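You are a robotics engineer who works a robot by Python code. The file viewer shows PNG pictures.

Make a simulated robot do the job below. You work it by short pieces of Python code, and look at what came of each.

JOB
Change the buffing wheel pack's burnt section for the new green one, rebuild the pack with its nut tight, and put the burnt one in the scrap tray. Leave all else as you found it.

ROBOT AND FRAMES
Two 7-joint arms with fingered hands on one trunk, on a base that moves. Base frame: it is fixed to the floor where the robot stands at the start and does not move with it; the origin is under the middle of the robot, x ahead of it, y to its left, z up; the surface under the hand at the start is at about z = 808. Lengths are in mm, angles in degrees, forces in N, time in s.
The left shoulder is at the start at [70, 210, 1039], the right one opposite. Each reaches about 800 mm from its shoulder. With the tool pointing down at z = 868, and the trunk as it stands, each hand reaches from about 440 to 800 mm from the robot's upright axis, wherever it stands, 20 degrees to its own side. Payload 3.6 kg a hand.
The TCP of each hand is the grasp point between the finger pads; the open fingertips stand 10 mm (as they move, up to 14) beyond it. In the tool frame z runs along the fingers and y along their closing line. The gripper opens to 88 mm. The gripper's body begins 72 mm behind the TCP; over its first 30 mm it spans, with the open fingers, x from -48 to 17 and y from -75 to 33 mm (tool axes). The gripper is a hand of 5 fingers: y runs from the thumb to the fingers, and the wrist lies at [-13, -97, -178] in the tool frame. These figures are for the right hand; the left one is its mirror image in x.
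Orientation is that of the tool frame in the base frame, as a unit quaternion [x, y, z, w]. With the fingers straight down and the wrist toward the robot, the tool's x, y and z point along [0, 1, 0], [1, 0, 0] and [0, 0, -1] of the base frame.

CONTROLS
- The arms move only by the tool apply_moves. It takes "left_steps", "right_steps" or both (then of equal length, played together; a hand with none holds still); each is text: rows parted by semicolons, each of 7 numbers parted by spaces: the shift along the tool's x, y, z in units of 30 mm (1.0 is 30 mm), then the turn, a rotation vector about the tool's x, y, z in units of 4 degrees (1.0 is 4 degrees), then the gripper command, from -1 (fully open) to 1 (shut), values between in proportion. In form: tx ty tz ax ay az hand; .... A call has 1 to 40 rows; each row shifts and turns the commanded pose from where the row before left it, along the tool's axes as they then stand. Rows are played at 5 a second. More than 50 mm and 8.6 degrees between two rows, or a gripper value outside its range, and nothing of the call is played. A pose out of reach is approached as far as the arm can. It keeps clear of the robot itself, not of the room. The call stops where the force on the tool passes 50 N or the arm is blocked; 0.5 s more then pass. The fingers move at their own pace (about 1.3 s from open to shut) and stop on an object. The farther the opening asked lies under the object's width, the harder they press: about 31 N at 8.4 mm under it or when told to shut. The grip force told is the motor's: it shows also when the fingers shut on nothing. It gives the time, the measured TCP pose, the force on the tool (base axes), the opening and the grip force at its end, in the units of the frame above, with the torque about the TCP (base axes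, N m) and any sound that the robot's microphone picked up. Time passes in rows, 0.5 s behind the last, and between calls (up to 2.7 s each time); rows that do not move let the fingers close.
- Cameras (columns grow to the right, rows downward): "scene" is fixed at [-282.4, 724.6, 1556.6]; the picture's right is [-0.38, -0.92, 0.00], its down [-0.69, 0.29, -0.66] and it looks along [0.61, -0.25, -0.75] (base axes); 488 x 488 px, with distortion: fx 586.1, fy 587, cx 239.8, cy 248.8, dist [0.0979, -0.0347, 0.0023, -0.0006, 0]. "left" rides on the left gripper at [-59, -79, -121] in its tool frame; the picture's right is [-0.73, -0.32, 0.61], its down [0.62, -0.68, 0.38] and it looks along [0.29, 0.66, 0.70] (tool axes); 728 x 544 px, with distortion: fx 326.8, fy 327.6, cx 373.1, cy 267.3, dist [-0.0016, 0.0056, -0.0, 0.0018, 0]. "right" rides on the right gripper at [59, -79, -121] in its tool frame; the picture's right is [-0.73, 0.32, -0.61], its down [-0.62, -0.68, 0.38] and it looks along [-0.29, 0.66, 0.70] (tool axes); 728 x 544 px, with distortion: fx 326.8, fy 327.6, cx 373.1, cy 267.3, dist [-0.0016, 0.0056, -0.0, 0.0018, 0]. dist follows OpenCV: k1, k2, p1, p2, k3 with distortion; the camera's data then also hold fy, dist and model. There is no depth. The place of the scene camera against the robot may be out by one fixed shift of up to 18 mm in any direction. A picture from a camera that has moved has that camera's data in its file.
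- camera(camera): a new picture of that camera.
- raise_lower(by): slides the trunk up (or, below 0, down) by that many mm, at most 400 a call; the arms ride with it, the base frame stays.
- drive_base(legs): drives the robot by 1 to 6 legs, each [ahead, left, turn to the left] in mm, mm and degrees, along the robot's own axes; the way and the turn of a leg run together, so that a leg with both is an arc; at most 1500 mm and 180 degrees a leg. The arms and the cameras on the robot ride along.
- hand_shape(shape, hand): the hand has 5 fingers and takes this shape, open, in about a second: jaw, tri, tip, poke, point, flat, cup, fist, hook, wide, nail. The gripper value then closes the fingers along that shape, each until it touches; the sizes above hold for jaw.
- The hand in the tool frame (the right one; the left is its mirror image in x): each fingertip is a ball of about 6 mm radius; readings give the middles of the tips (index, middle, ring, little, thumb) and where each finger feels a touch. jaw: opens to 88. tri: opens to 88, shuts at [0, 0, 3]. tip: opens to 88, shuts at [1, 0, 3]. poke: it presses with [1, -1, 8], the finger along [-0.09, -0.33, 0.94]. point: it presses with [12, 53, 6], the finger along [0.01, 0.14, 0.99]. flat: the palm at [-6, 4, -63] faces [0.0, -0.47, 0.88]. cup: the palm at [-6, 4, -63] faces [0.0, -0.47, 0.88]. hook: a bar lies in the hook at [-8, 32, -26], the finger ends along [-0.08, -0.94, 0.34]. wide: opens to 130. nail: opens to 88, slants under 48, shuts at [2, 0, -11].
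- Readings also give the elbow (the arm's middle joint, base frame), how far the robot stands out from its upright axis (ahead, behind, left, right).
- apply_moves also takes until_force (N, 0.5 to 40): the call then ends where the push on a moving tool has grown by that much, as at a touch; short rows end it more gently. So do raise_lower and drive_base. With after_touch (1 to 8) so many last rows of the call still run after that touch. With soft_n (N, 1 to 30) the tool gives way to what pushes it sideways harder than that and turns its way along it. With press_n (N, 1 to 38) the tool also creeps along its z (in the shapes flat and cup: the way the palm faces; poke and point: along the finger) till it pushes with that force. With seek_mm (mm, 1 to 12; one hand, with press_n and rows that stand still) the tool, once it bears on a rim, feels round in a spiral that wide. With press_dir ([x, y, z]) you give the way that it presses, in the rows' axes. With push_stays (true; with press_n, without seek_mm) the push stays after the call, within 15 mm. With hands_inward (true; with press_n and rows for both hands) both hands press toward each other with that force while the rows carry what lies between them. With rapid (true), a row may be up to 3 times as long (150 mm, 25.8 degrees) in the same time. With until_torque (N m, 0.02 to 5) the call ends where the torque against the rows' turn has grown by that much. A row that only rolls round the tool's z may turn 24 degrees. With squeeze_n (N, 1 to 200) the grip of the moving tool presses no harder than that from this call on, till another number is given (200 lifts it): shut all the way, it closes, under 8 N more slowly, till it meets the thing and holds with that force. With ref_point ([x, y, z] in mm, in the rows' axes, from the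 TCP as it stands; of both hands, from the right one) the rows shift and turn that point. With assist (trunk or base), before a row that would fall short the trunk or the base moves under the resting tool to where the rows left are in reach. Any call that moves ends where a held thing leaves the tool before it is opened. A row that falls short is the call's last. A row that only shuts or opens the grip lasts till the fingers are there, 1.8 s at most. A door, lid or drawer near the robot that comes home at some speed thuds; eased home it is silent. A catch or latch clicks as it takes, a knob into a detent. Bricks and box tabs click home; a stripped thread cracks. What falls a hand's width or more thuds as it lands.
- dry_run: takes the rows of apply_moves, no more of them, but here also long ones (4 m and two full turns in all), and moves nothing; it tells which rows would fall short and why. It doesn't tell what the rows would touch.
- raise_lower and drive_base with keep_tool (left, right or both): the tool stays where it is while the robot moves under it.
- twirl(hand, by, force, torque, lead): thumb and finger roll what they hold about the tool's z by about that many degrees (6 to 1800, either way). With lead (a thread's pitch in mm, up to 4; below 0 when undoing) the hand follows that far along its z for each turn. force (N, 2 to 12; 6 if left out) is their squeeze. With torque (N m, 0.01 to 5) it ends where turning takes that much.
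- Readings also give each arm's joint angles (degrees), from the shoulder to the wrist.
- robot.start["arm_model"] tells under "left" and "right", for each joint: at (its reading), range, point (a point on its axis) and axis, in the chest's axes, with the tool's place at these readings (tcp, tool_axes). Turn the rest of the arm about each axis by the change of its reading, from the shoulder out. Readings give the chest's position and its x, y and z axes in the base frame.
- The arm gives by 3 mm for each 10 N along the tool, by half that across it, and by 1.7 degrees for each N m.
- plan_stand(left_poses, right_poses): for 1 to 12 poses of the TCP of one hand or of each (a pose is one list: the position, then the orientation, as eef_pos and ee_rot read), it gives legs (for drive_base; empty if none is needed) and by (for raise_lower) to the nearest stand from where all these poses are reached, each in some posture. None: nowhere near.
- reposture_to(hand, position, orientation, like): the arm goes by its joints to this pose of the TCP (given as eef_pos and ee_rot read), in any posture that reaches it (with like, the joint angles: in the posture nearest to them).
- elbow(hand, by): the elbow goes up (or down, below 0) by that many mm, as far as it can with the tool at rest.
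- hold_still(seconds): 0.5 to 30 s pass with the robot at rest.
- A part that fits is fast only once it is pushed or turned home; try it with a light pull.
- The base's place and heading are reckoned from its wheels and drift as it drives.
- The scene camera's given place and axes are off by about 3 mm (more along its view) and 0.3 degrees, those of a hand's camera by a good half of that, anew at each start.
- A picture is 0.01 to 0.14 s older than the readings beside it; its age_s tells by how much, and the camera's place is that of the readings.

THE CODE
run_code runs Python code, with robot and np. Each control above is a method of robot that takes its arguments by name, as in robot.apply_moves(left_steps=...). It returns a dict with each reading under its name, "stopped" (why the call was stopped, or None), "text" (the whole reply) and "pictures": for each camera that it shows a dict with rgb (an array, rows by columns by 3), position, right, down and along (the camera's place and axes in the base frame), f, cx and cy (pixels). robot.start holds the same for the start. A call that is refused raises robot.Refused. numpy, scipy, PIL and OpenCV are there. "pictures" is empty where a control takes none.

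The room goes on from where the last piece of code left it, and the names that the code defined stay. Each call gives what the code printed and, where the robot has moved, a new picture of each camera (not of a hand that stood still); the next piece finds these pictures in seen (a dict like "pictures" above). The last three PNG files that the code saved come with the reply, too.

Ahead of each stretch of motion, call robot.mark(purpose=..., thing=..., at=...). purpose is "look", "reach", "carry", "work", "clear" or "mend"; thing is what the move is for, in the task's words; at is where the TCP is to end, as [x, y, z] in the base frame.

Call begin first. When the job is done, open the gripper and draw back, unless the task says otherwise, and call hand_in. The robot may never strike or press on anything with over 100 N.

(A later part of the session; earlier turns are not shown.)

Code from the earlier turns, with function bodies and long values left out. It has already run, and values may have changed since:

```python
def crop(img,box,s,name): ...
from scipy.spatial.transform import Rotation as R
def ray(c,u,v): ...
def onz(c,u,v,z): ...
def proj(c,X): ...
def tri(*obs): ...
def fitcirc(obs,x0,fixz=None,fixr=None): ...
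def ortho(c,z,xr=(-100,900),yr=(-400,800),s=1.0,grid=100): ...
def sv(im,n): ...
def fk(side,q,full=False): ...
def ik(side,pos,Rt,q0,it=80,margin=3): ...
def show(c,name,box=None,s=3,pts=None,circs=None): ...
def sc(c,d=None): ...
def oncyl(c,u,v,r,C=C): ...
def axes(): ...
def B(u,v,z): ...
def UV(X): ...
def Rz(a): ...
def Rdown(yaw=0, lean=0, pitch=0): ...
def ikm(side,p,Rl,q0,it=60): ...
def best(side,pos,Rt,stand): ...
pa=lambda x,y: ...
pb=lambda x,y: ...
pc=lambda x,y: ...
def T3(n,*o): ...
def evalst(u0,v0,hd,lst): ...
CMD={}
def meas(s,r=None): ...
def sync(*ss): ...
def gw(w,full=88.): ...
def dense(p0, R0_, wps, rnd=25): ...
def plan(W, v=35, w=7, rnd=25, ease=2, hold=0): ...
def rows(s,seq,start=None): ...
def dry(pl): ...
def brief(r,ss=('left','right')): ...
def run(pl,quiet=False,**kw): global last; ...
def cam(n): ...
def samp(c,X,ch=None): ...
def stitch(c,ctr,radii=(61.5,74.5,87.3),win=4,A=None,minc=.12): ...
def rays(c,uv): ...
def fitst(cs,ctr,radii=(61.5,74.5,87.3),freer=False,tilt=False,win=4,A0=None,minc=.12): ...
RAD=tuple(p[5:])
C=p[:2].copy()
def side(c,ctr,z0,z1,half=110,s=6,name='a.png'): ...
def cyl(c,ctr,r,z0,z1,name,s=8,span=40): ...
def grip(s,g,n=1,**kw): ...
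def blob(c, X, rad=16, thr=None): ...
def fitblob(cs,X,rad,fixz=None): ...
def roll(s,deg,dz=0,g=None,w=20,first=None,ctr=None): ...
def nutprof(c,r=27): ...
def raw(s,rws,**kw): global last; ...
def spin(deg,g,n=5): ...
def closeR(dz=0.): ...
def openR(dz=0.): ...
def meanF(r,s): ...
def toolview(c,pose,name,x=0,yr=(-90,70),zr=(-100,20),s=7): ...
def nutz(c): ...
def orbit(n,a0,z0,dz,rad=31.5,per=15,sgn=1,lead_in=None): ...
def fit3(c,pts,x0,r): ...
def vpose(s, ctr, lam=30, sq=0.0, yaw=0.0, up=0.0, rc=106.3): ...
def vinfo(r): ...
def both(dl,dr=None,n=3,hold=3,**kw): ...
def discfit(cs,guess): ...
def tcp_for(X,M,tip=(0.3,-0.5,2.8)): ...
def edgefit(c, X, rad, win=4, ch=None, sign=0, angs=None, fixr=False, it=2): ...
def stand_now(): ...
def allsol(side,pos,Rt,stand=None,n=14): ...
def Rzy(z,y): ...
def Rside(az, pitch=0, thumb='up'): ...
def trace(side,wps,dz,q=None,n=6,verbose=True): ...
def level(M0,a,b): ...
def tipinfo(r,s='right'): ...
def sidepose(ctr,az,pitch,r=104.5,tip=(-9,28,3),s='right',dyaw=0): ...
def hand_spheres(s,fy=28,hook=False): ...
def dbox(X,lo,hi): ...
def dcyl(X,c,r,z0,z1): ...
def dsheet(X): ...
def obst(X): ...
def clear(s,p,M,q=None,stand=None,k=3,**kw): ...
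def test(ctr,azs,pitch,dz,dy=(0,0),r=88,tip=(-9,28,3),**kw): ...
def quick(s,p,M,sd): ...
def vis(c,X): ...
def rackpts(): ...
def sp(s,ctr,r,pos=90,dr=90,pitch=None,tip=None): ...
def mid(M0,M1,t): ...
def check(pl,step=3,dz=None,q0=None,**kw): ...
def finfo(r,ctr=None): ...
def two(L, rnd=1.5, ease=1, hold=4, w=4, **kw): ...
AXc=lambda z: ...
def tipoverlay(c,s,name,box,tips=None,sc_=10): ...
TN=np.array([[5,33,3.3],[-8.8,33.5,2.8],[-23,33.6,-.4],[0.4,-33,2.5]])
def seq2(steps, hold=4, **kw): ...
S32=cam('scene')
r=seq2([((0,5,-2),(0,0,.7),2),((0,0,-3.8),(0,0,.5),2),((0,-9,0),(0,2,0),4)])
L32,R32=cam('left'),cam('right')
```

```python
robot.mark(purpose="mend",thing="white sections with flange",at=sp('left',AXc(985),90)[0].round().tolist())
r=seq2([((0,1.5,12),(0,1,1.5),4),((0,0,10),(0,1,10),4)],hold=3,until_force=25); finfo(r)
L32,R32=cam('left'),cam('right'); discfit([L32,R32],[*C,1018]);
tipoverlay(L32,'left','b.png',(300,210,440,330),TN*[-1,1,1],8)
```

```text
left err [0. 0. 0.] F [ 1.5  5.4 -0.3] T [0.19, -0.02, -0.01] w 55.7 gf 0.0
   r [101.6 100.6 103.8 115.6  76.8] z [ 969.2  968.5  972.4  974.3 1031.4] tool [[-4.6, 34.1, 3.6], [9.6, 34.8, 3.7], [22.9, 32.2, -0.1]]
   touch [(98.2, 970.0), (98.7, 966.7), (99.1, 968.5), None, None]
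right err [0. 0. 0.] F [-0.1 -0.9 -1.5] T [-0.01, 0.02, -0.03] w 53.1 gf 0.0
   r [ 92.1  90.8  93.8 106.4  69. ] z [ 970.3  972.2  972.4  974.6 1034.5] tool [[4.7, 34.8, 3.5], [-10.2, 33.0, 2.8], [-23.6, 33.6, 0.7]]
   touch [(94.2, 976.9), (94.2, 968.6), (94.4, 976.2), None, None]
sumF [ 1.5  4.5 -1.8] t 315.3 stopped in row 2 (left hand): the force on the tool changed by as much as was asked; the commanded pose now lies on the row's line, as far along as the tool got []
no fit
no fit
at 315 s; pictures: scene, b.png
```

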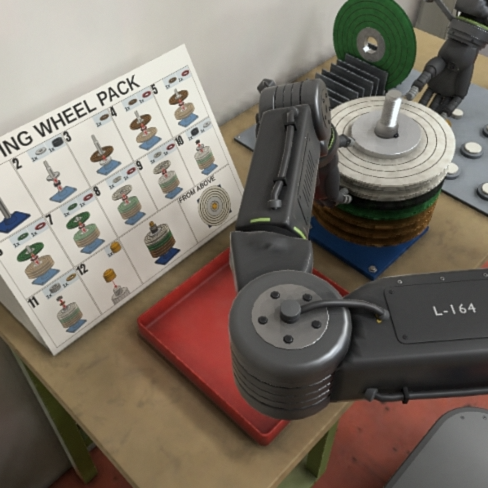

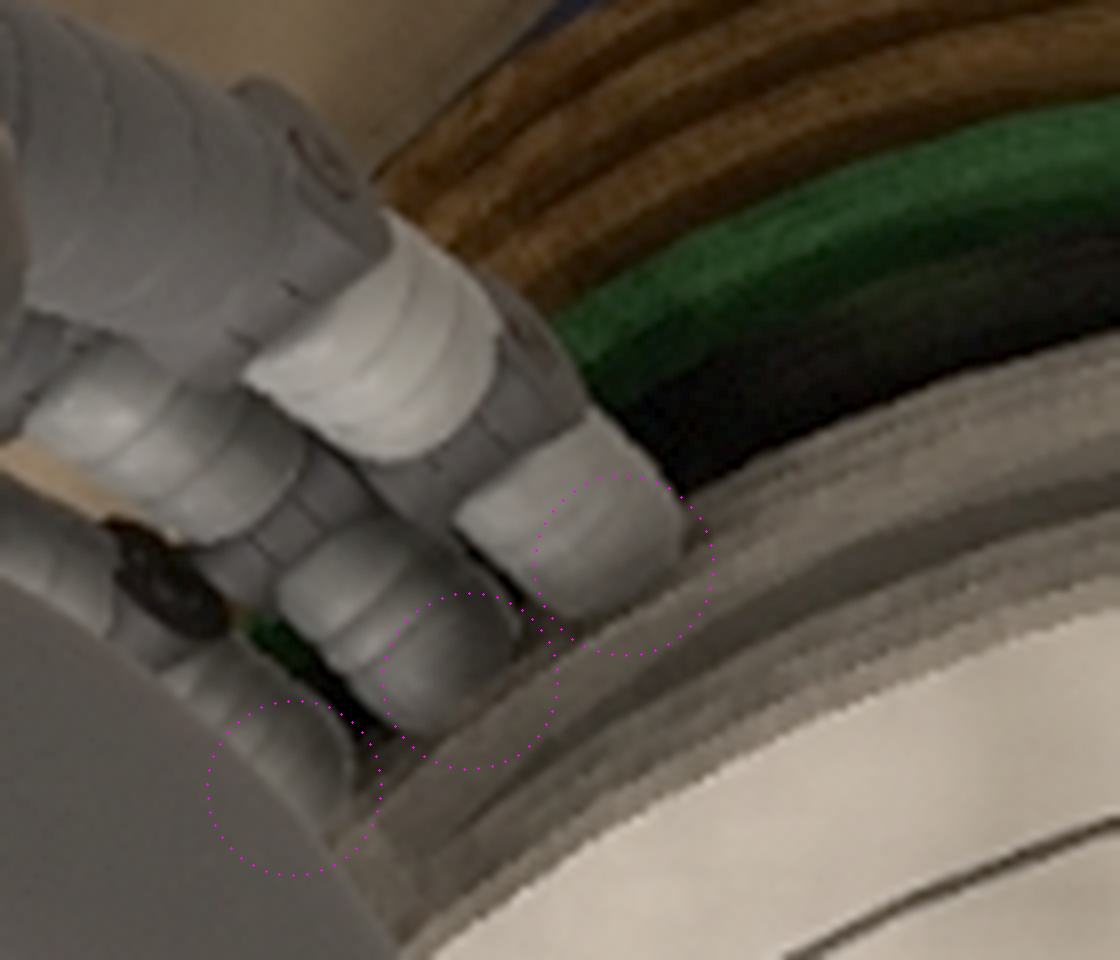

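```python
print(r['text'][:1500])
last=r=robot.hold_still(seconds=0.5); finfo(r)
L32,R32=cam('left'),cam('right'); discfit([L32,R32],[*C,1005]);
tipoverlay(L32,'left','b.png',(300,210,440,330),TN*[-1,1,1],8)
S32=cam('scene'); show(S32,'c.png',(300,80,470,250),6)
```

```text
time_s: 315.3
left_eef_pos: [264.2, 359.2, 1002.1]
left_ee_rot: [-0.167, 0.813, -0.547, 0.111]
left_wrist_force: [-0.7, 5.6, -0.3]
left_torque: [0.18, 0.06, -0.01]
left_grip_width: 55.7
left_grip_force: 0.0
left_shape: jaw
left_fingertips: [[-4.6, 34.1, 3.6], [9.6, 34.8, 3.7], [22.9, 32.2, -0.1], [35.8, 34.1, -9.9], [0.0, -32.7, 2.7]]
left_touch: [[-5.1, 32.0, 6.6], [10.1, 35.8, 6.1], [19.2, 34.1, 5.4], -, -]
left_joint angles: [85.9, 57.0, -84.5, 112.7, 106.8, -67.7, 142.5]
left_elbow: [-63.0, 601.4, 1147.4]
right_eef_pos: [331.9, 200.3, 1004.1]
right_ee_rot: [0.805, 0.164, -0.114, -0.558]
right_wrist_force: [0.3, -0.9, -1.5]
right_torque: [-0.02, 0.01, -0.03]
right_grip_width: 53.1
right_grip_force: 0.0
right_shape: jaw
right_fingertips: [[4.7, 34.8, 3.5], [-10.2, 33.0, 2.8], [-23.6, 33.6, 0.7], [-34.7, 35.3, -10.2], [1.0, -33.3, 2.3]]
right_touch: [[4.4, 29.4, -0.9], [-10.5, 37.6, 0.9], [-23.5, 30.3, -1.2], -, -]
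right_joint angles: [100.2, 53.5, -102.6, 113.0, -66.7, 56.4, -38.2]
right_elbow: [298.7, -212.8, 1189.0]
left joints allow a turn about the tool's z of: [210.0, -60.0]
right joints allow a turn about the tool's z of: [70.0, -220.0]
trunk travel left (down, up): [-694.0, 246.0]
robot x, y, heading: [-123.2, 85.1, 22.9]
stands out: [544.0, 267.0, 520.0, 508.0]
chest position: [-122.0, 86.0, 1158.7]
chest axes: [[0.9197, 0.3927, -0.003], [-0.3927, 0.9197, -0.001], [0.0023, 0.0021, 1.0]]
stops so far: 1
stopped in row 2 (left hand): the force on the tool changed by a
left err [-0.   2.   0.1] F [1.1 7.6 0.9] T [0.41, -0.04, -0.04] w 56.9 gf 0.0
   r [102.1 102.6 105.9 117.6  78.8] z [ 969.7  968.6  971.1  974.4 1031.5] tool [[-5.4, 33.1, 4.9], [9.6, 34.8, 3.7], [24.3, 33.4, 0.5]]
right err [-0.1 -0.5 -0.7] F [ 0.2 -1.6  0.1] T [-0.06, 0.01, 0.05] w 53.2 gf 0.0
   r [ 92.5  91.4  94.2 106.9  69.5] z [ 972.5  971.2  971.6  973.8 1033.8] tool [[4.2, 32.1, 2.4], [-8.9, 33.3, 2.7], [-23.6, 33.6, 0.7]]
sumF [1.4 6.  1. ] t 315.8 None []
ctr [ 375.1  138.2 1005.5] tilt(u,v) [0.7 3.1] 0.06 [209]
ctr [ 373.4  138.2 1004.7] tilt(u,v) [-0.   3.1] 0.07 [198]
at 319 s; pictures: scene, b.png, c.png
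```

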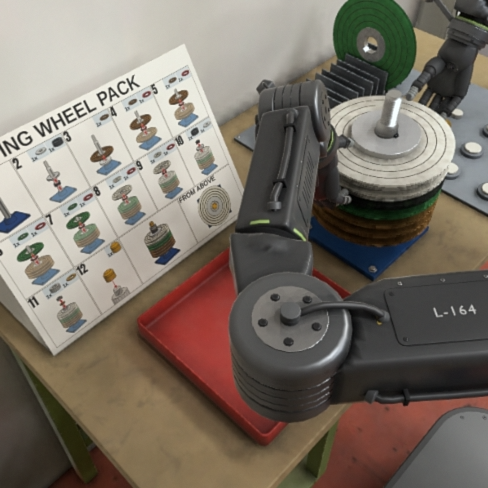

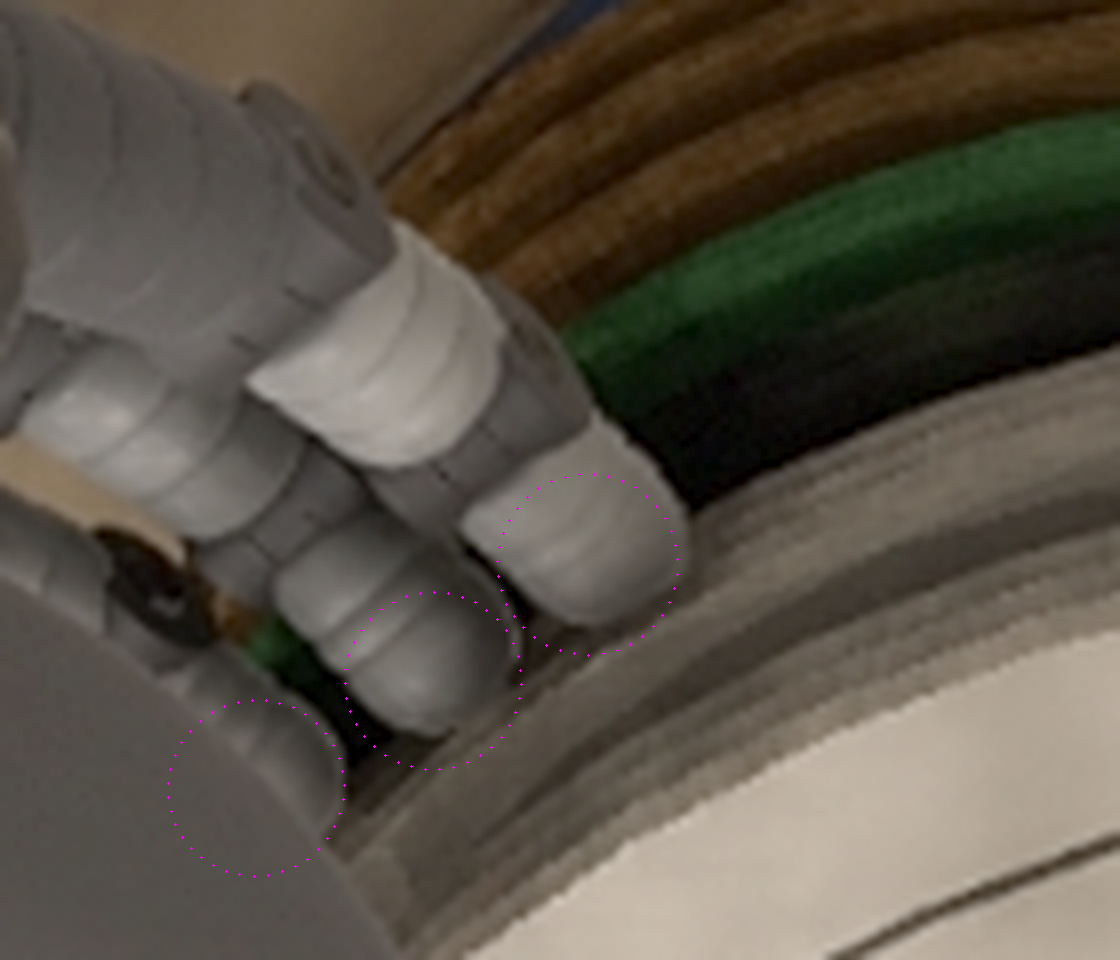

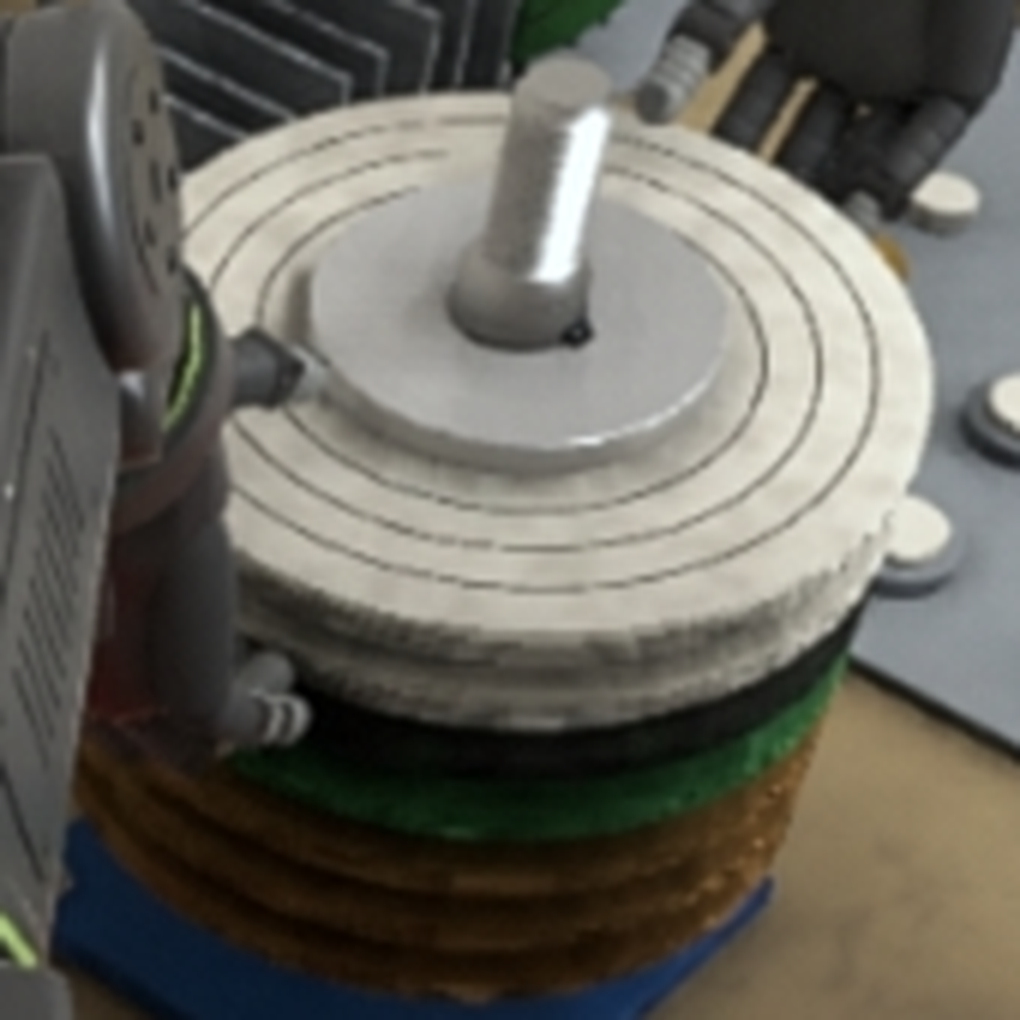

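```python
r=seq2([((0,-2.5,0.5),(0,1,0),1),((0,-1,11),(0,1,1),5)],hold=3); finfo(r)
L32,R32=cam('left'),cam('right'); discfit([L32,R32],[*C,1008]);
tipoverlay(L32,'left','b.png',(300,210,440,330),TN*[-1,1,1],8)
```

```text
left err [-0.9  3.6 -1.8] F [ 0.8 11.  -4.6] T [0.41, -0.08, -0.14] w 56.1 gf 0.1
   r [100.7 100.8 104.9 116.   76.7] z [ 979.8  978.2  981.   984.1 1041. ] tool [[-5.5, 32.8, 4.3], [9.6, 34.8, 3.7], [22.7, 33.5, -0.4]]
   touch [(96.3, 976.4), (98.6, 977.0), (98.1, 977.6), None, None]
right err [ 0.4 -0.2  0.4] F [ 0.4 -2.5 -3.2] T [-0.03, -0.05, 0.02] w 54.2 gf 0.0
   r [ 89.   89.3  92.  104.7  67.3] z [ 972.9  973.4  973.8  976.  1035.9] tool [[5.4, 33.1, 4.6], [-8.9, 33.3, 2.7], [-23.6, 33.6, 0.7]]
   touch [(97.8, 974.7), (99.8, 962.8), (92.0, 975.1), None, None]
sumF [ 1.2  8.6 -7.7] t 324.9 None []
ctr [ 372.6  138.3 1010.1] tilt(u,v) [-1.6  0.1] 0.08 [202]
ctr [ 374.8  137.1 1007. ] tilt(u,v) [-1.6  0.2] 0.07 [201]
at 325 s; pictures: scene, left, b.png
```

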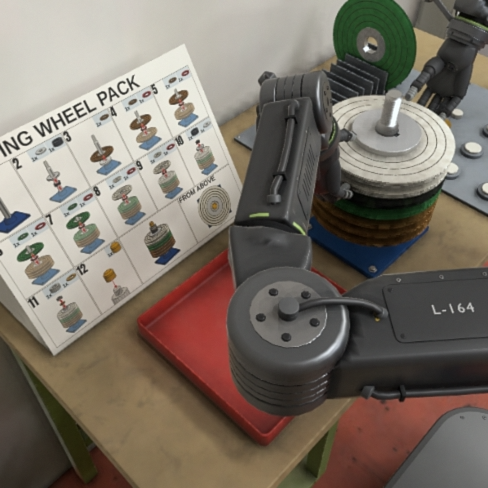

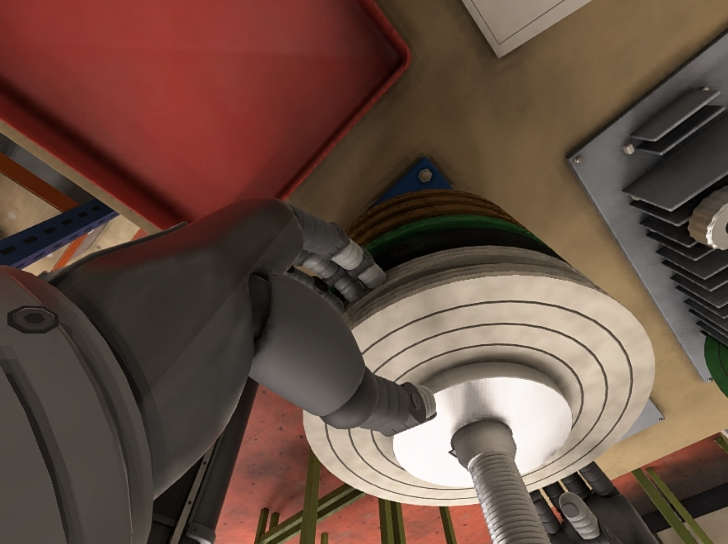

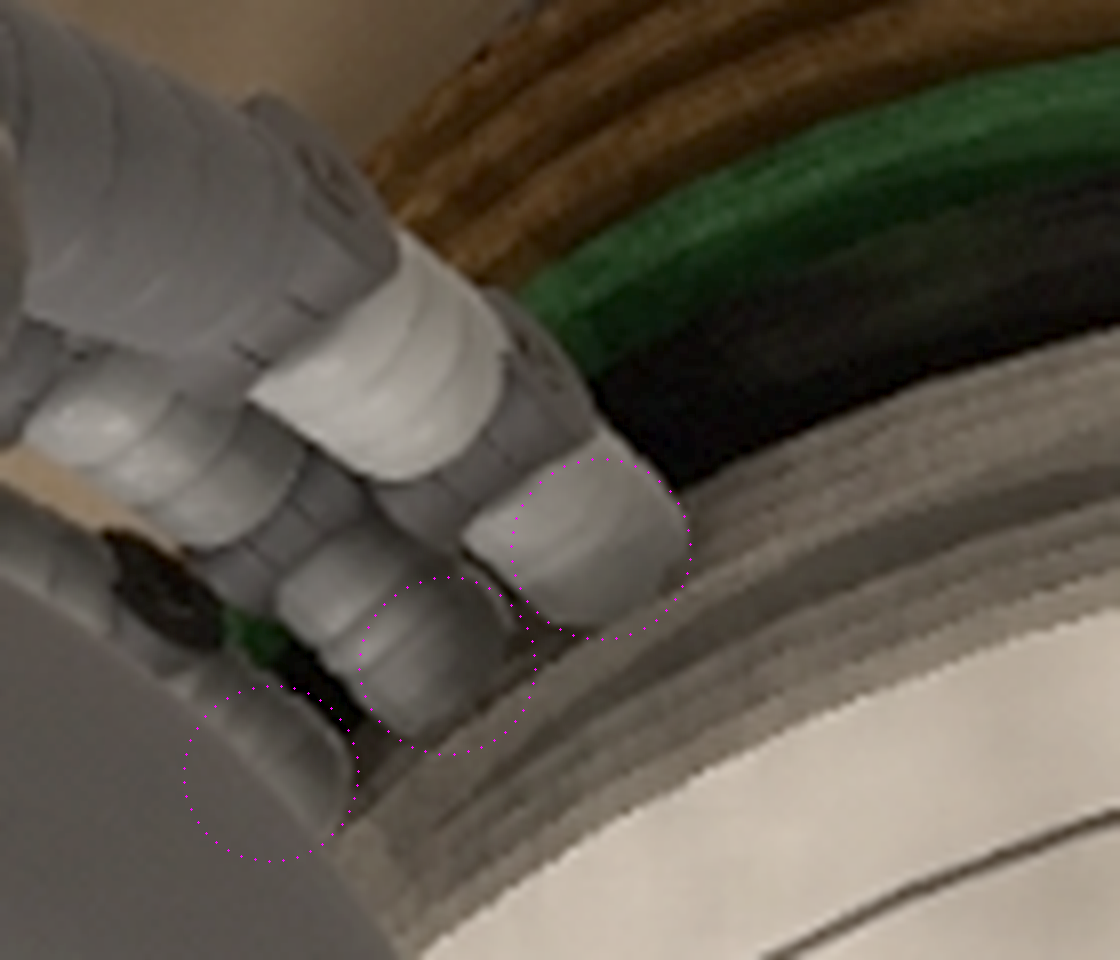

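```python
r=seq2([((-2,0,15),(-2,2,15),5)],hold=2); finfo(r)
L32,R32=cam('left'),cam('right'); ft=discfit([L32,R32],[*C,1023])
if ft[0] is not None and ft[0][0][2]>1019:
    r=seq2([((0,1,-12),(0,0,1),4),((0,-1,-6),(0,0,0),3)],hold=3); finfo(r)
    L32,R32=cam('left'),cam('right'); discfit([L32,R32],[*C,1018]);
tipoverlay(L32,'left','b.png',(300,210,440,330),TN*[-1,1,1],8)
```

```text
left err [-1.2  5.1 -1.6] F [ 2.6 11.2 -5.4] T [0.36, -0.11, -0.18] w 54.8 gf 0.1
   r [103.5 102.5 106.6 118.   77.9] z [ 995.7  994.3  996.2  999.2 1056.2] tool [[-5.1, 32.8, 2.5], [8.9, 34.0, 3.2], [22.7, 33.5, -0.4]]
   touch [(98.3, 992.3), (99.2, 993.1), (100.0, 993.3), None, None]
right err [ 0.1 -0.9 -0.6] F [ 1.6 -0.8 -4.4] T [0.01, -0.07, 0.06] w 53.9 gf 0.1
   r [ 88.4  87.7  91.7 103.5  65.7] z [ 987.7  987.3  989.1  990.7 1049.9] tool [[5.1, 32.8, 3.0], [-8.9, 33.3, 2.7], [-23.8, 32.6, -0.6]]
   touch [(96.0, 989.7), (86.5, 989.6), (90.7, 989.6), (98.9, 990.4), None]
sumF [ 4.2 10.4 -9.7] t 327.0 None []
ctr [ 374.5  138.6 1025.3] tilt(u,v) [ 0.  -0.5] 0.07 [209]
ctr [ 373.3  137.3 1023.2] tilt(u,v) [-0.  -0.4] 0.07 [203]
left err [-1.6 -2.7 -1. ] F [1.7 8.1 0.4] T [-0.06, 0.01, 0.0] w 54.8 gf 0.1
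   r [ 95.7  93.7  98.9 110.3  70.5] z [ 977.4  978.   976.6  981.6 1039. ] tool [[-5.3, 33.7, 2.5], [10.5, 32.7, 3.4], [22.8, 35.5, 0.2]]
   touch [(99.7, 982.0), (94.1, 981.9), (99.4, 981.3), None, None]
right err [-0.3 -3.1 -0.8] F [ 0.1  0.1 -1.2] T [0.01, -0.03, 0.01] w 55.0 gf 0.1
   r [ 90.8  89.6  94.2 106.1  67.9] z [ 987.4  987.1  988.4  990.9 1050.7] tool [[5.7, 33.9, 3.2], [-9.3, 34.1, 3.4], [-23.4, 34.1, -0.3]]
   touch [(94.0, 991.9), (89.2, 992.8), (92.8, 992.1), None, None]
sumF [ 1.8  8.2 -0.8] t 329.5 None []
ctr [ 374.7  138.1 1023.1] tilt(u,v) [0.7 3.1] 0.06 [207]
ctr [ 374.   137.5 1020.3] tilt(u,v) [0.6 3.3] 0.07 [193]
at 330 s; pictures: scene, right, left, b.png
```

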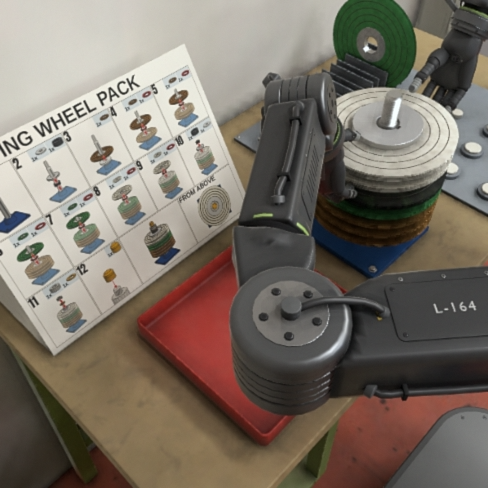

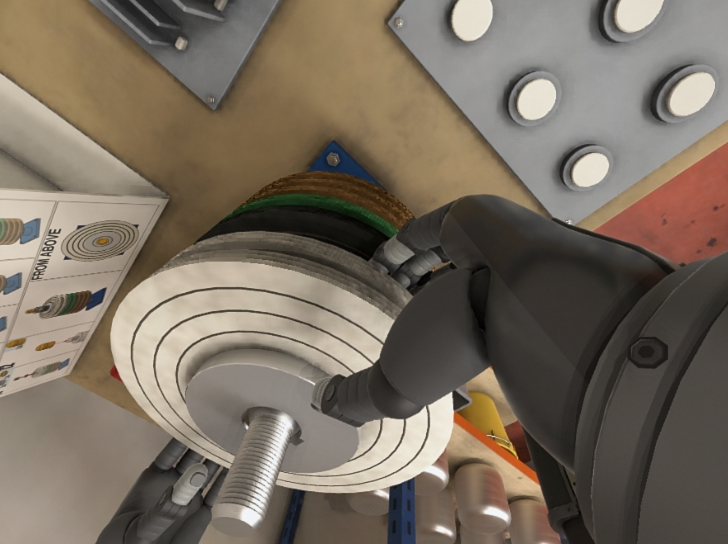

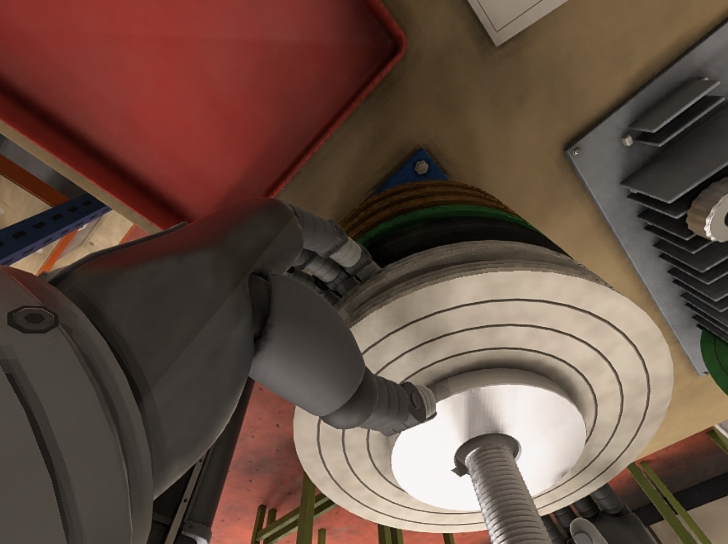

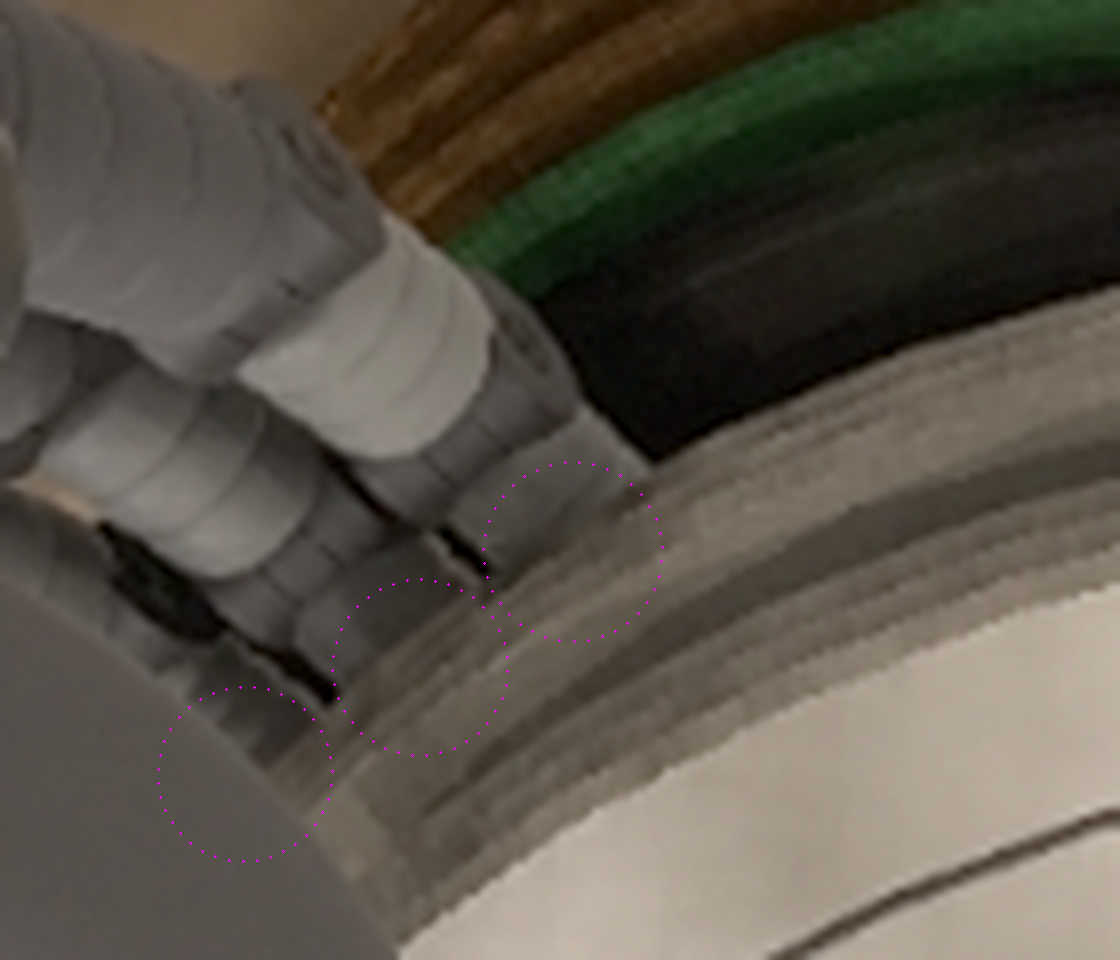

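```python
TP4=np.array([[5,33,3.3],[-9,33.4,2.9],[-23.3,33.7,-.3],[-35.5,34.5,-10]])
def hp(s,ctr,r=83,dr=70,pitch=20,roll=3.7,du=5,yaw=0):
    # hand pose that carries a disc (axis through ctr); middle fingertip at height ctr[2]-1, r from the axis, du ahead
    sg=1 if s=='right' else -1; M,n=Rside(sg*dr,pitch)
    M=R.from_rotvec(n*np.radians(roll)*sg*RS).as_matrix()@M
    t=TP4[1]*[sg,1,1]; off=B(du,-sg*r,-1 if roll else 0)-M@t
    return np.array(ctr)+Rz(yaw)@off,Rz(yaw)@M
RS=1
for RS in (1,-1):
    p,M=hp('right',B(0,0,0)); X=UV(p+TP4@M.T)
    if X[3,2]-X[0,2]<2: break
for s,sg in(('right',1),('left',-1)):
    p,M=hp(s,B(0,0,0)); X=UV(p+(TP4*[sg,1,1])@M.T); print(RS,s,X.round(1).tolist(),np.hypot(X[:,0],X[:,1]).round(1))
PACKTOP=963
for dr in (70,64):
    W={s:[(*hp(s,c_,dr=dr),None,v_) for c_,v_ in ((AXc(988),5),(AXc(1088),12),(B(470,85,1085),30),(B(590,22,960),30),(B(610,15,925),20),(B(610,15,882),8))] for s in('left','right')}
    pl=plan(W,rnd=25); print(dr); d=dry(pl) if len(pl['left'])<=40 else print(len(pl['left']))
    if dr==70: check(pl,step=4,fy=33)
```

```text
-1 right [[18.3, -87.3, 0.1], [5.0, -83.0, -1.0], [-9.5, -81.0, -1.1], [-24.3, -85.6, 0.7]] [89.2 83.2 81.6 89. ]
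-1 left [[18.3, 87.3, 0.1], [5.0, 83.0, -1.0], [-9.5, 81.0, -1.1], [-24.3, 85.6, 0.7]] [89.2 83.2 81.6 89. ]
70
{'left': 31, 'right': 31} every row is in reach
left fingertips at the last pose, as now bent (base frame): [[538.0, 338.0, 883.0], [529.0, 328.0, 882.0], [516.0, 322.0, 881.0], [500.0, 319.0, 884.0], [547.0, 316.0, 946.0]]
right fingertips at the last pose, as now bent (base frame): [[607.0, 176.0, 882.0], [593.0, 176.0, 881.0], [579.0, 172.0, 881.0], [566.0, 162.0, 883.0], [597.0, 197.0, 945.0]]
l [ 387  216 1022] (10, [125, 52, -129, 122, 110, -39, 161]) [('pack', 'little', 24), ('spindle', 'thumb', 44), ('tray', 'mid', 158)]
l [ 388  214 1058] (6, [135, 50, -134, 124, 115, -37, 165]) [('spindle', 'thumb', 44), ('pack', 'mid', 58), ('tray', 'mid', 194)]
l [ 389  213 1105] (8, [140, 50, -131, 121, 123, -43, 162]) [('spindle', 'thumb', 68), ('pack', 'mid', 106), ('tray', 'mid', 241)]
l [ 475  167 1116] (13, [129, 35, -124, 99, 131, -46, 154]) [('spindle', 'little', 52), ('pack', 'mid', 115), ('sheet', 'mid', 187)]
l [ 557  124 1041] (19, [109, 23, -116, 75, 126, -47, 148]) [('pack', 'little', 59), ('spindle', 'palm', 100), ('sheet', 'cam', 106)]
l [617  95 969] (28, [91, 9, -104, 45, 121, -53, 136]) [('sheet', 'cam', 40), ('pack', 'knuckle', 74), ('rack', 'little', 83)]
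l [624  92 930] (28, [86, 5, -101, 37, 119, -53, 131]) [('sheet', 'cam', 32), ('rack', 'little', 55), ('pack', 'palm', 76)]
l [624  92 914] (27, [84, 4, -101, 35, 119, -52, 129]) [('sheet', 'cam', 30), ('rack', 'little', 49), ('pack', 'palm', 72)]
r [ 387   59 1023] (21, [109, 54, -109, 122, -80, 48, -10]) [('pack', 'little', 25), ('spindle', 'thumb', 42), ('bench', 'mid', 185)]
r [ 388   60 1058] (20, [115, 53, -109, 123, -79, 50, -3]) [('spindle', 'thumb', 43), ('pack', 'mid', 58), ('pegs', 'mid', 217)]
r [ 389   59 1105] (21, [125, 52, -112, 121, -69, 52, -7]) [('spindle', 'thumb', 69), ('pack', 'mid', 106), ('pegs', 'mid', 263)]
r [ 475   13 1116] (24, [123, 48, -115, 99, -57, 56, -29]) [('spindle', 'little', 126), ('pack', 'little', 126), ('green', 'mid', 214)]
r [ 557  -30 1041] (25, [108, 42, -114, 77, -53, 56, -48]) [('green', 'knuckle', 110), ('pack', 'little', 131), ('rack', 'mid', 138)]
r [617 -60 969] (22, [95, 32, -113, 49, -43, 59, -68]) [('green', 'palm', 44), ('rack', 'mid', 62), ('wall', 'cam', 84)]
r [624 -62 930] (22, [90, 28, -112, 41, -42, 58, -73]) [('green', 'cuff', 19), ('rack', 'mid', 23), ('wall', 'cam', 77)]
r [624 -62 914] (23, [88, 27, -112, 39, -42, 58, -74]) [('rack', 'mid', 7), ('green', 'cuff', 12), ('bench', 'mid', 75)]
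64
{'left': 32, 'right': 32} every row is in reach
left fingertips at the last pose, as now bent (base frame): [[537.0, 339.0, 882.0], [529.0, 328.0, 881.0], [517.0, 320.0, 881.0], [501.0, 316.0, 883.0], [549.0, 317.0, 945.0]]
right fingertips at the last pose, as now bent (base frame): [[607.0, 175.0, 881.0], [593.0, 176.0, 881.0], [579.0, 174.0, 881.0], [565.0, 165.0, 882.0], [599.0, 197.0, 944.0]]
at 330 s; pictures: scene
```

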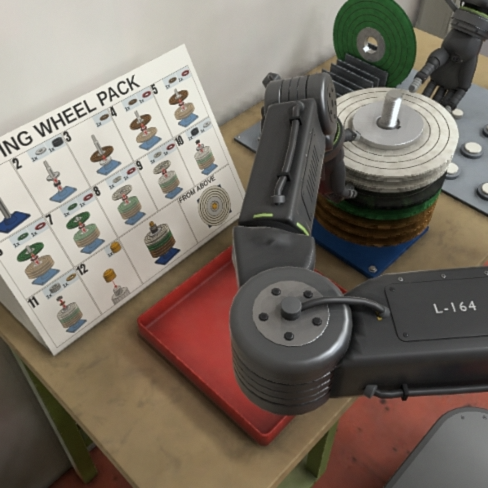

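```python
HP={'left':dict(dr=74,pitch=20,roll=3.7,du=5,r=83),'right':dict(dr=62,pitch=24,roll=5,du=4,r=82)}
def hh(s,ctr,yaw,dz=0,**kw): return hp(s,np.array(ctr)+[0,0,dz],yaw=yaw,**{**HP[s],**kw})
for s,sg in(('right',1),('left',-1)):
    p,M=hh(s,B(0,0,0),0); X=UV(p+(TP4*[sg,1,1])@M.T); print(s,X.round(1).tolist(),np.hypot(X[:,0],X[:,1]).round(1))
sync()
robot.mark(purpose="reach",thing="white sections with flange",at=hh('right',AXc(988),-4)[0].round().tolist())
W={'left':[(*hp('left',AXc(977),r=92,dr=88,roll=3.7,du=0),None,3),(*hh('left',AXc(977),-4),None,3.5),(*hh('left',AXc(989.5),-4),None,3.5)],
   'right':[(*hp('right',AXc(987),r=89,dr=88,roll=5.5,du=0),None,3),(*hh('right',AXc(987),-4),None,3.5),(*hh('right',AXc(988),-4),None,3.5)]}
pl=plan(W,rnd=2,w=4.5,ease=1,hold=3); print(len(pl['left']))
r=run(pl,quiet=True); finfo(r); print(r['left_joint angles'],r['right_joint angles'])
L33,R33=cam('left'),cam('right'); ft=discfit([L33,R33],[*C,1024])
```

```text
right [[16.5, -88.1, 0.4], [4.0, -82.0, -1.0], [-10.1, -78.0, -1.2], [-25.4, -80.2, 0.9]] [89.6 82.1 78.6 84.2]
left [[18.6, 86.4, 0.1], [5.0, 83.0, -1.0], [-9.6, 82.0, -1.1], [-24.1, 87.7, 0.7]] [88.3 83.2 82.6 90.9]
16
left err [1.  3.7 0.3] F [-0.8  6.2 -6.6] T [0.05, -0.17, -0.25] w 54.4 gf 0.1
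   r [92.1 87.4 85.7 94.5 68.9] z [ 990.7  989.3  987.7  990.6 1051.4] tool [[-4.9, 32.1, 3.7], [9.4, 32.9, 2.7], [22.7, 34.2, 1.2]]
   touch [(98.4, 995.5), None, None, (102.0, 996.3), None]
right err [-2.8 -4.2 -0.8] F [ -2.5 -13.6  -6.2] T [-0.3, -0.18, 0.74] w 53.8 gf 0.0
   r [92.9 85.6 83.6 90.7 66.9] z [ 988.6  986.2  985.5  987.1 1047.9] tool [[5.1, 31.9, 3.7], [-9.5, 33.1, 3.6], [-23.4, 34.1, -0.3]]
   touch [(96.9, 992.9), None, None, (98.4, 993.8), None]
sumF [ -3.4  -7.4 -12.8] t 333.4 None []
[86.9, 57.9, -83.2, 119.3, 97.0, -61.9, 160.5] [110.1, 51.4, -107.6, 130.0, -97.4, 55.6, 22.1]
ctr [ 373.4  138.6 1030.6] tilt(u,v) [ 1.5 -0.5] 0.08 [205]
ctr [ 374.1  136.6 1026.5] tilt(u,v) [ 1.6 -0.4] 0.07 [184]
at 333 s; pictures: scene, right, left
```

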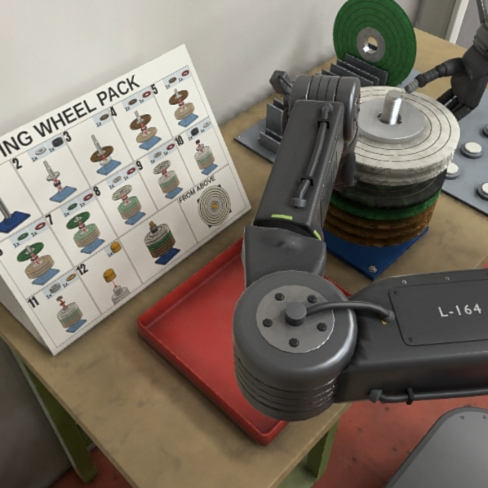

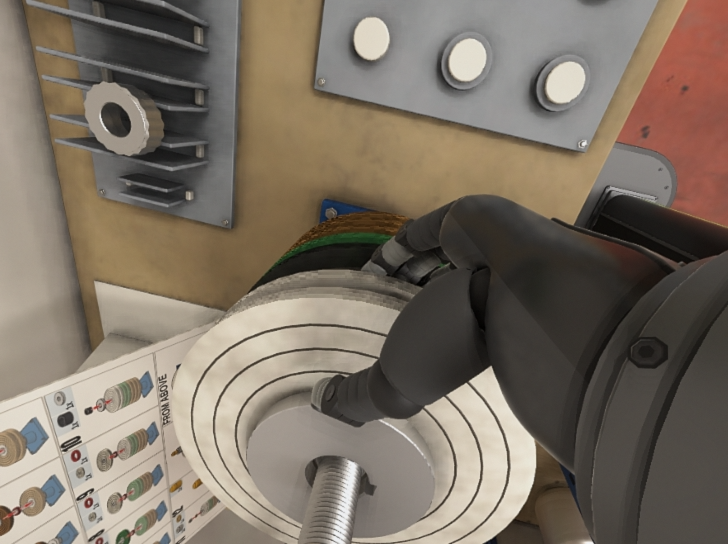

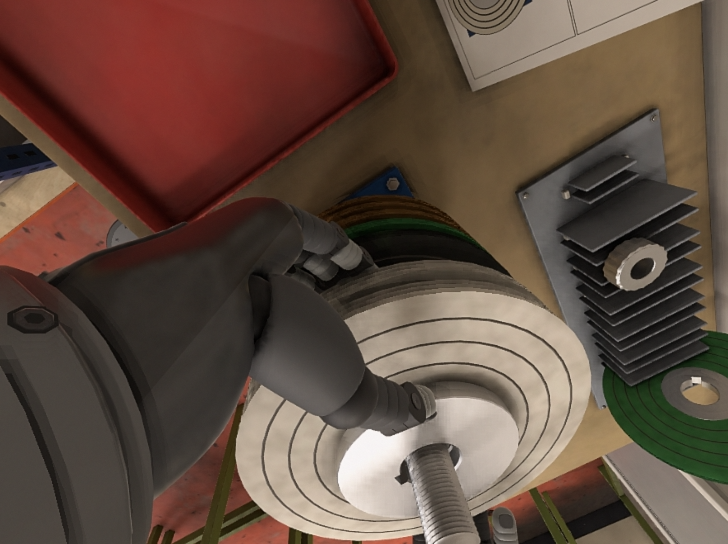

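```python
def rigid(ctr,new,rot=None,base=None):
    # poses of both hands after moving the carried disc from ctr to new and turning it by rot
    rot=np.eye(3) if rot is None else rot; base=base or CMD
    return {s:(np.array(new)+rot@(base[s][0]-np.array(ctr)),rot@base[s][1]) for s in('left','right')}
def Ruv(a,b=0,c=0): return R.from_rotvec(np.radians(B(a,b,c))).as_matrix()
robot.mark(purpose="carry",thing="white sections with flange",at=hh('right',B(610,15,882),4)[0].round().tolist())
base={'left':(CMD['left'][0]+B(0,2.2,-.5),CMD['left'][1]),'right':(CMD['right'][0]+B(-1.2,-3.6,.5),CMD['right'][1])}
c0=AXc(995); A=rigid(c0,c0+[0,0,2],Ruv(0,-1.4),base); Bq=rigid(c0,c0+[0,0,42],Ruv(0,-1.4),base)
pl=plan({s:[(*A[s],None,2),(*Bq[s],None,5)] for s in A},rnd=1,w=1,ease=1,hold=2)
r=run(pl,quiet=True); finfo(r); print(r['left_joint angles'],r['right_joint angles'])
L33,R33=cam('left'),cam('right'); ft=discfit([L33,R33],[*C,1070])
```

```text
left err [0.4 0.  0.6] F [ 0.1  0.9 -2.5] T [-0.02, 0.05, -0.01] w 54.8 gf 0.0
   r [90.6 85.7 84.  92.9 67. ] z [1032.7 1031.4 1029.6 1032.3 1093.7] tool [[-3.6, 32.7, 2.9], [9.4, 32.9, 2.7], [22.7, 34.2, 1.2]]
   touch [(93.8, 1036.7), None, None, None, None]
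right err [ 0.2 -0.1  0.7] F [-0.4 -1.2 -2.6] T [0.02, -0.07, 0.01] w 55.2 gf 0.2
   r [92.4 85.1 82.1 82.5 66.9] z [1032.7 1030.7 1029.  1037.6 1092.4] tool [[5.1, 31.9, 3.7], [-9.0, 32.6, 3.1], [-23.4, 34.1, -0.3]]
   touch [(95.8, 1037.1), None, None, (95.4, 1048.3), None]
sumF [-0.3 -0.3 -5.1] t 336.8 None []
[88.9, 57.6, -79.4, 119.5, 99.0, -65.5, 162.0] [112.9, 52.1, -104.3, 130.4, -94.1, 58.2, 22.3]
no fit
no fit
at 337 s; pictures: scene, right, left
```

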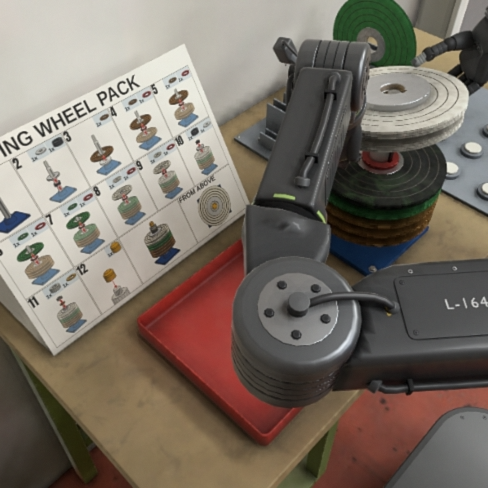

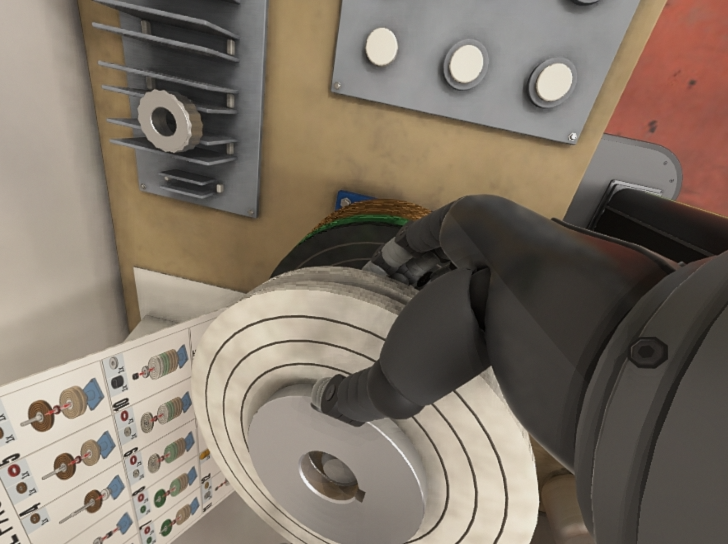

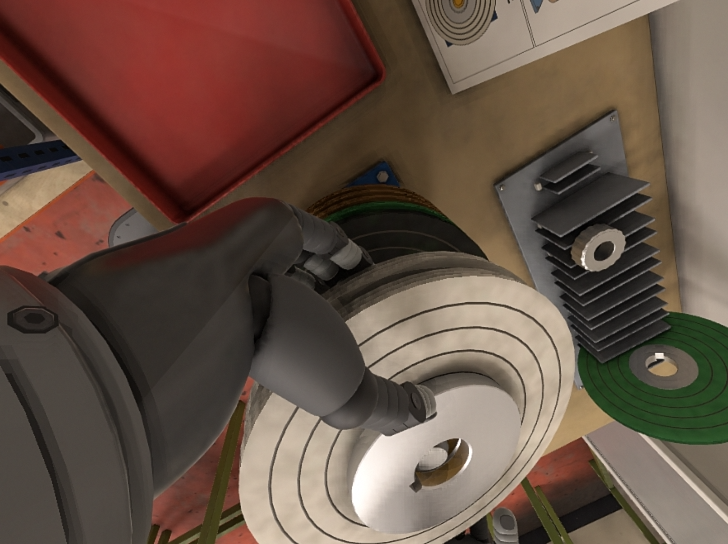

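```python
print(r['left_fingertips'],r['right_fingertips'],r['right_touch'],r['left_touch'])
def discfit2(c,guess,tilts,dzs=(-6,-3,0,3,6),dxy=((0,0),),pr=True):
    best_=None
    for tl in tilts:
        for dz in dzs:
          for dd in dxy:
            try: q,e,n,A=fitst([c],np.array(guess)+B(*dd,dz),RAD,tilt=True,A0=Ruv(-tl[1],tl[0]))
            except Exception: continue
            if e<.25 and (best_ is None or n[0]>best_[2][0]): best_=(q,e,n,A)
    if best_:
        q,e,n,A=best_
        if pr: print('ctr',UV(q[:3]),'tilt(u,v)',np.degrees(np.arcsin(UV(A[:,2])[:2])),round(e,2),n)
        return q[:3],A
    print('no fit')
for c in (L33,R33): discfit2(c,B(380,137,1072),[(8,0),(12,0),(16,0)],dzs=(-3,0,3),dxy=((0,0),(4,0)))
S33=cam('scene'); show(S33,'c.png',(320,30,488,220),6); show(R33,'a.png',(180,180,560,544),3); show(L33,'b.png',(220,180,600,544),3)
```

```text
[[-3.6, 32.7, 2.9], [9.4, 32.9, 2.7], [22.7, 34.2, 1.2], [35.8, 34.1, -9.9], [0.0, -32.7, 2.7]] [[5.1, 31.9, 3.7], [-9.0, 32.6, 3.1], [-23.4, 34.1, -0.3], [-39.3, 26.4, -9.0], [1.0, -33.3, 2.3]] [[6.2, 29.4, -1.5], None, None, [-39.9, 21.6, -25.5], None] [[-6.2, 29.9, -0.6], None, None, None, None]
ctr [ 378.5  139.  1075.8] tilt(u,v) [11.9 -1.4] 0.06 [190]
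ctr [ 378.7  137.1 1072.5] tilt(u,v) [11.9 -1.1] 0.05 [172]
at 337 s; pictures: c.png, a.png, b.png
```

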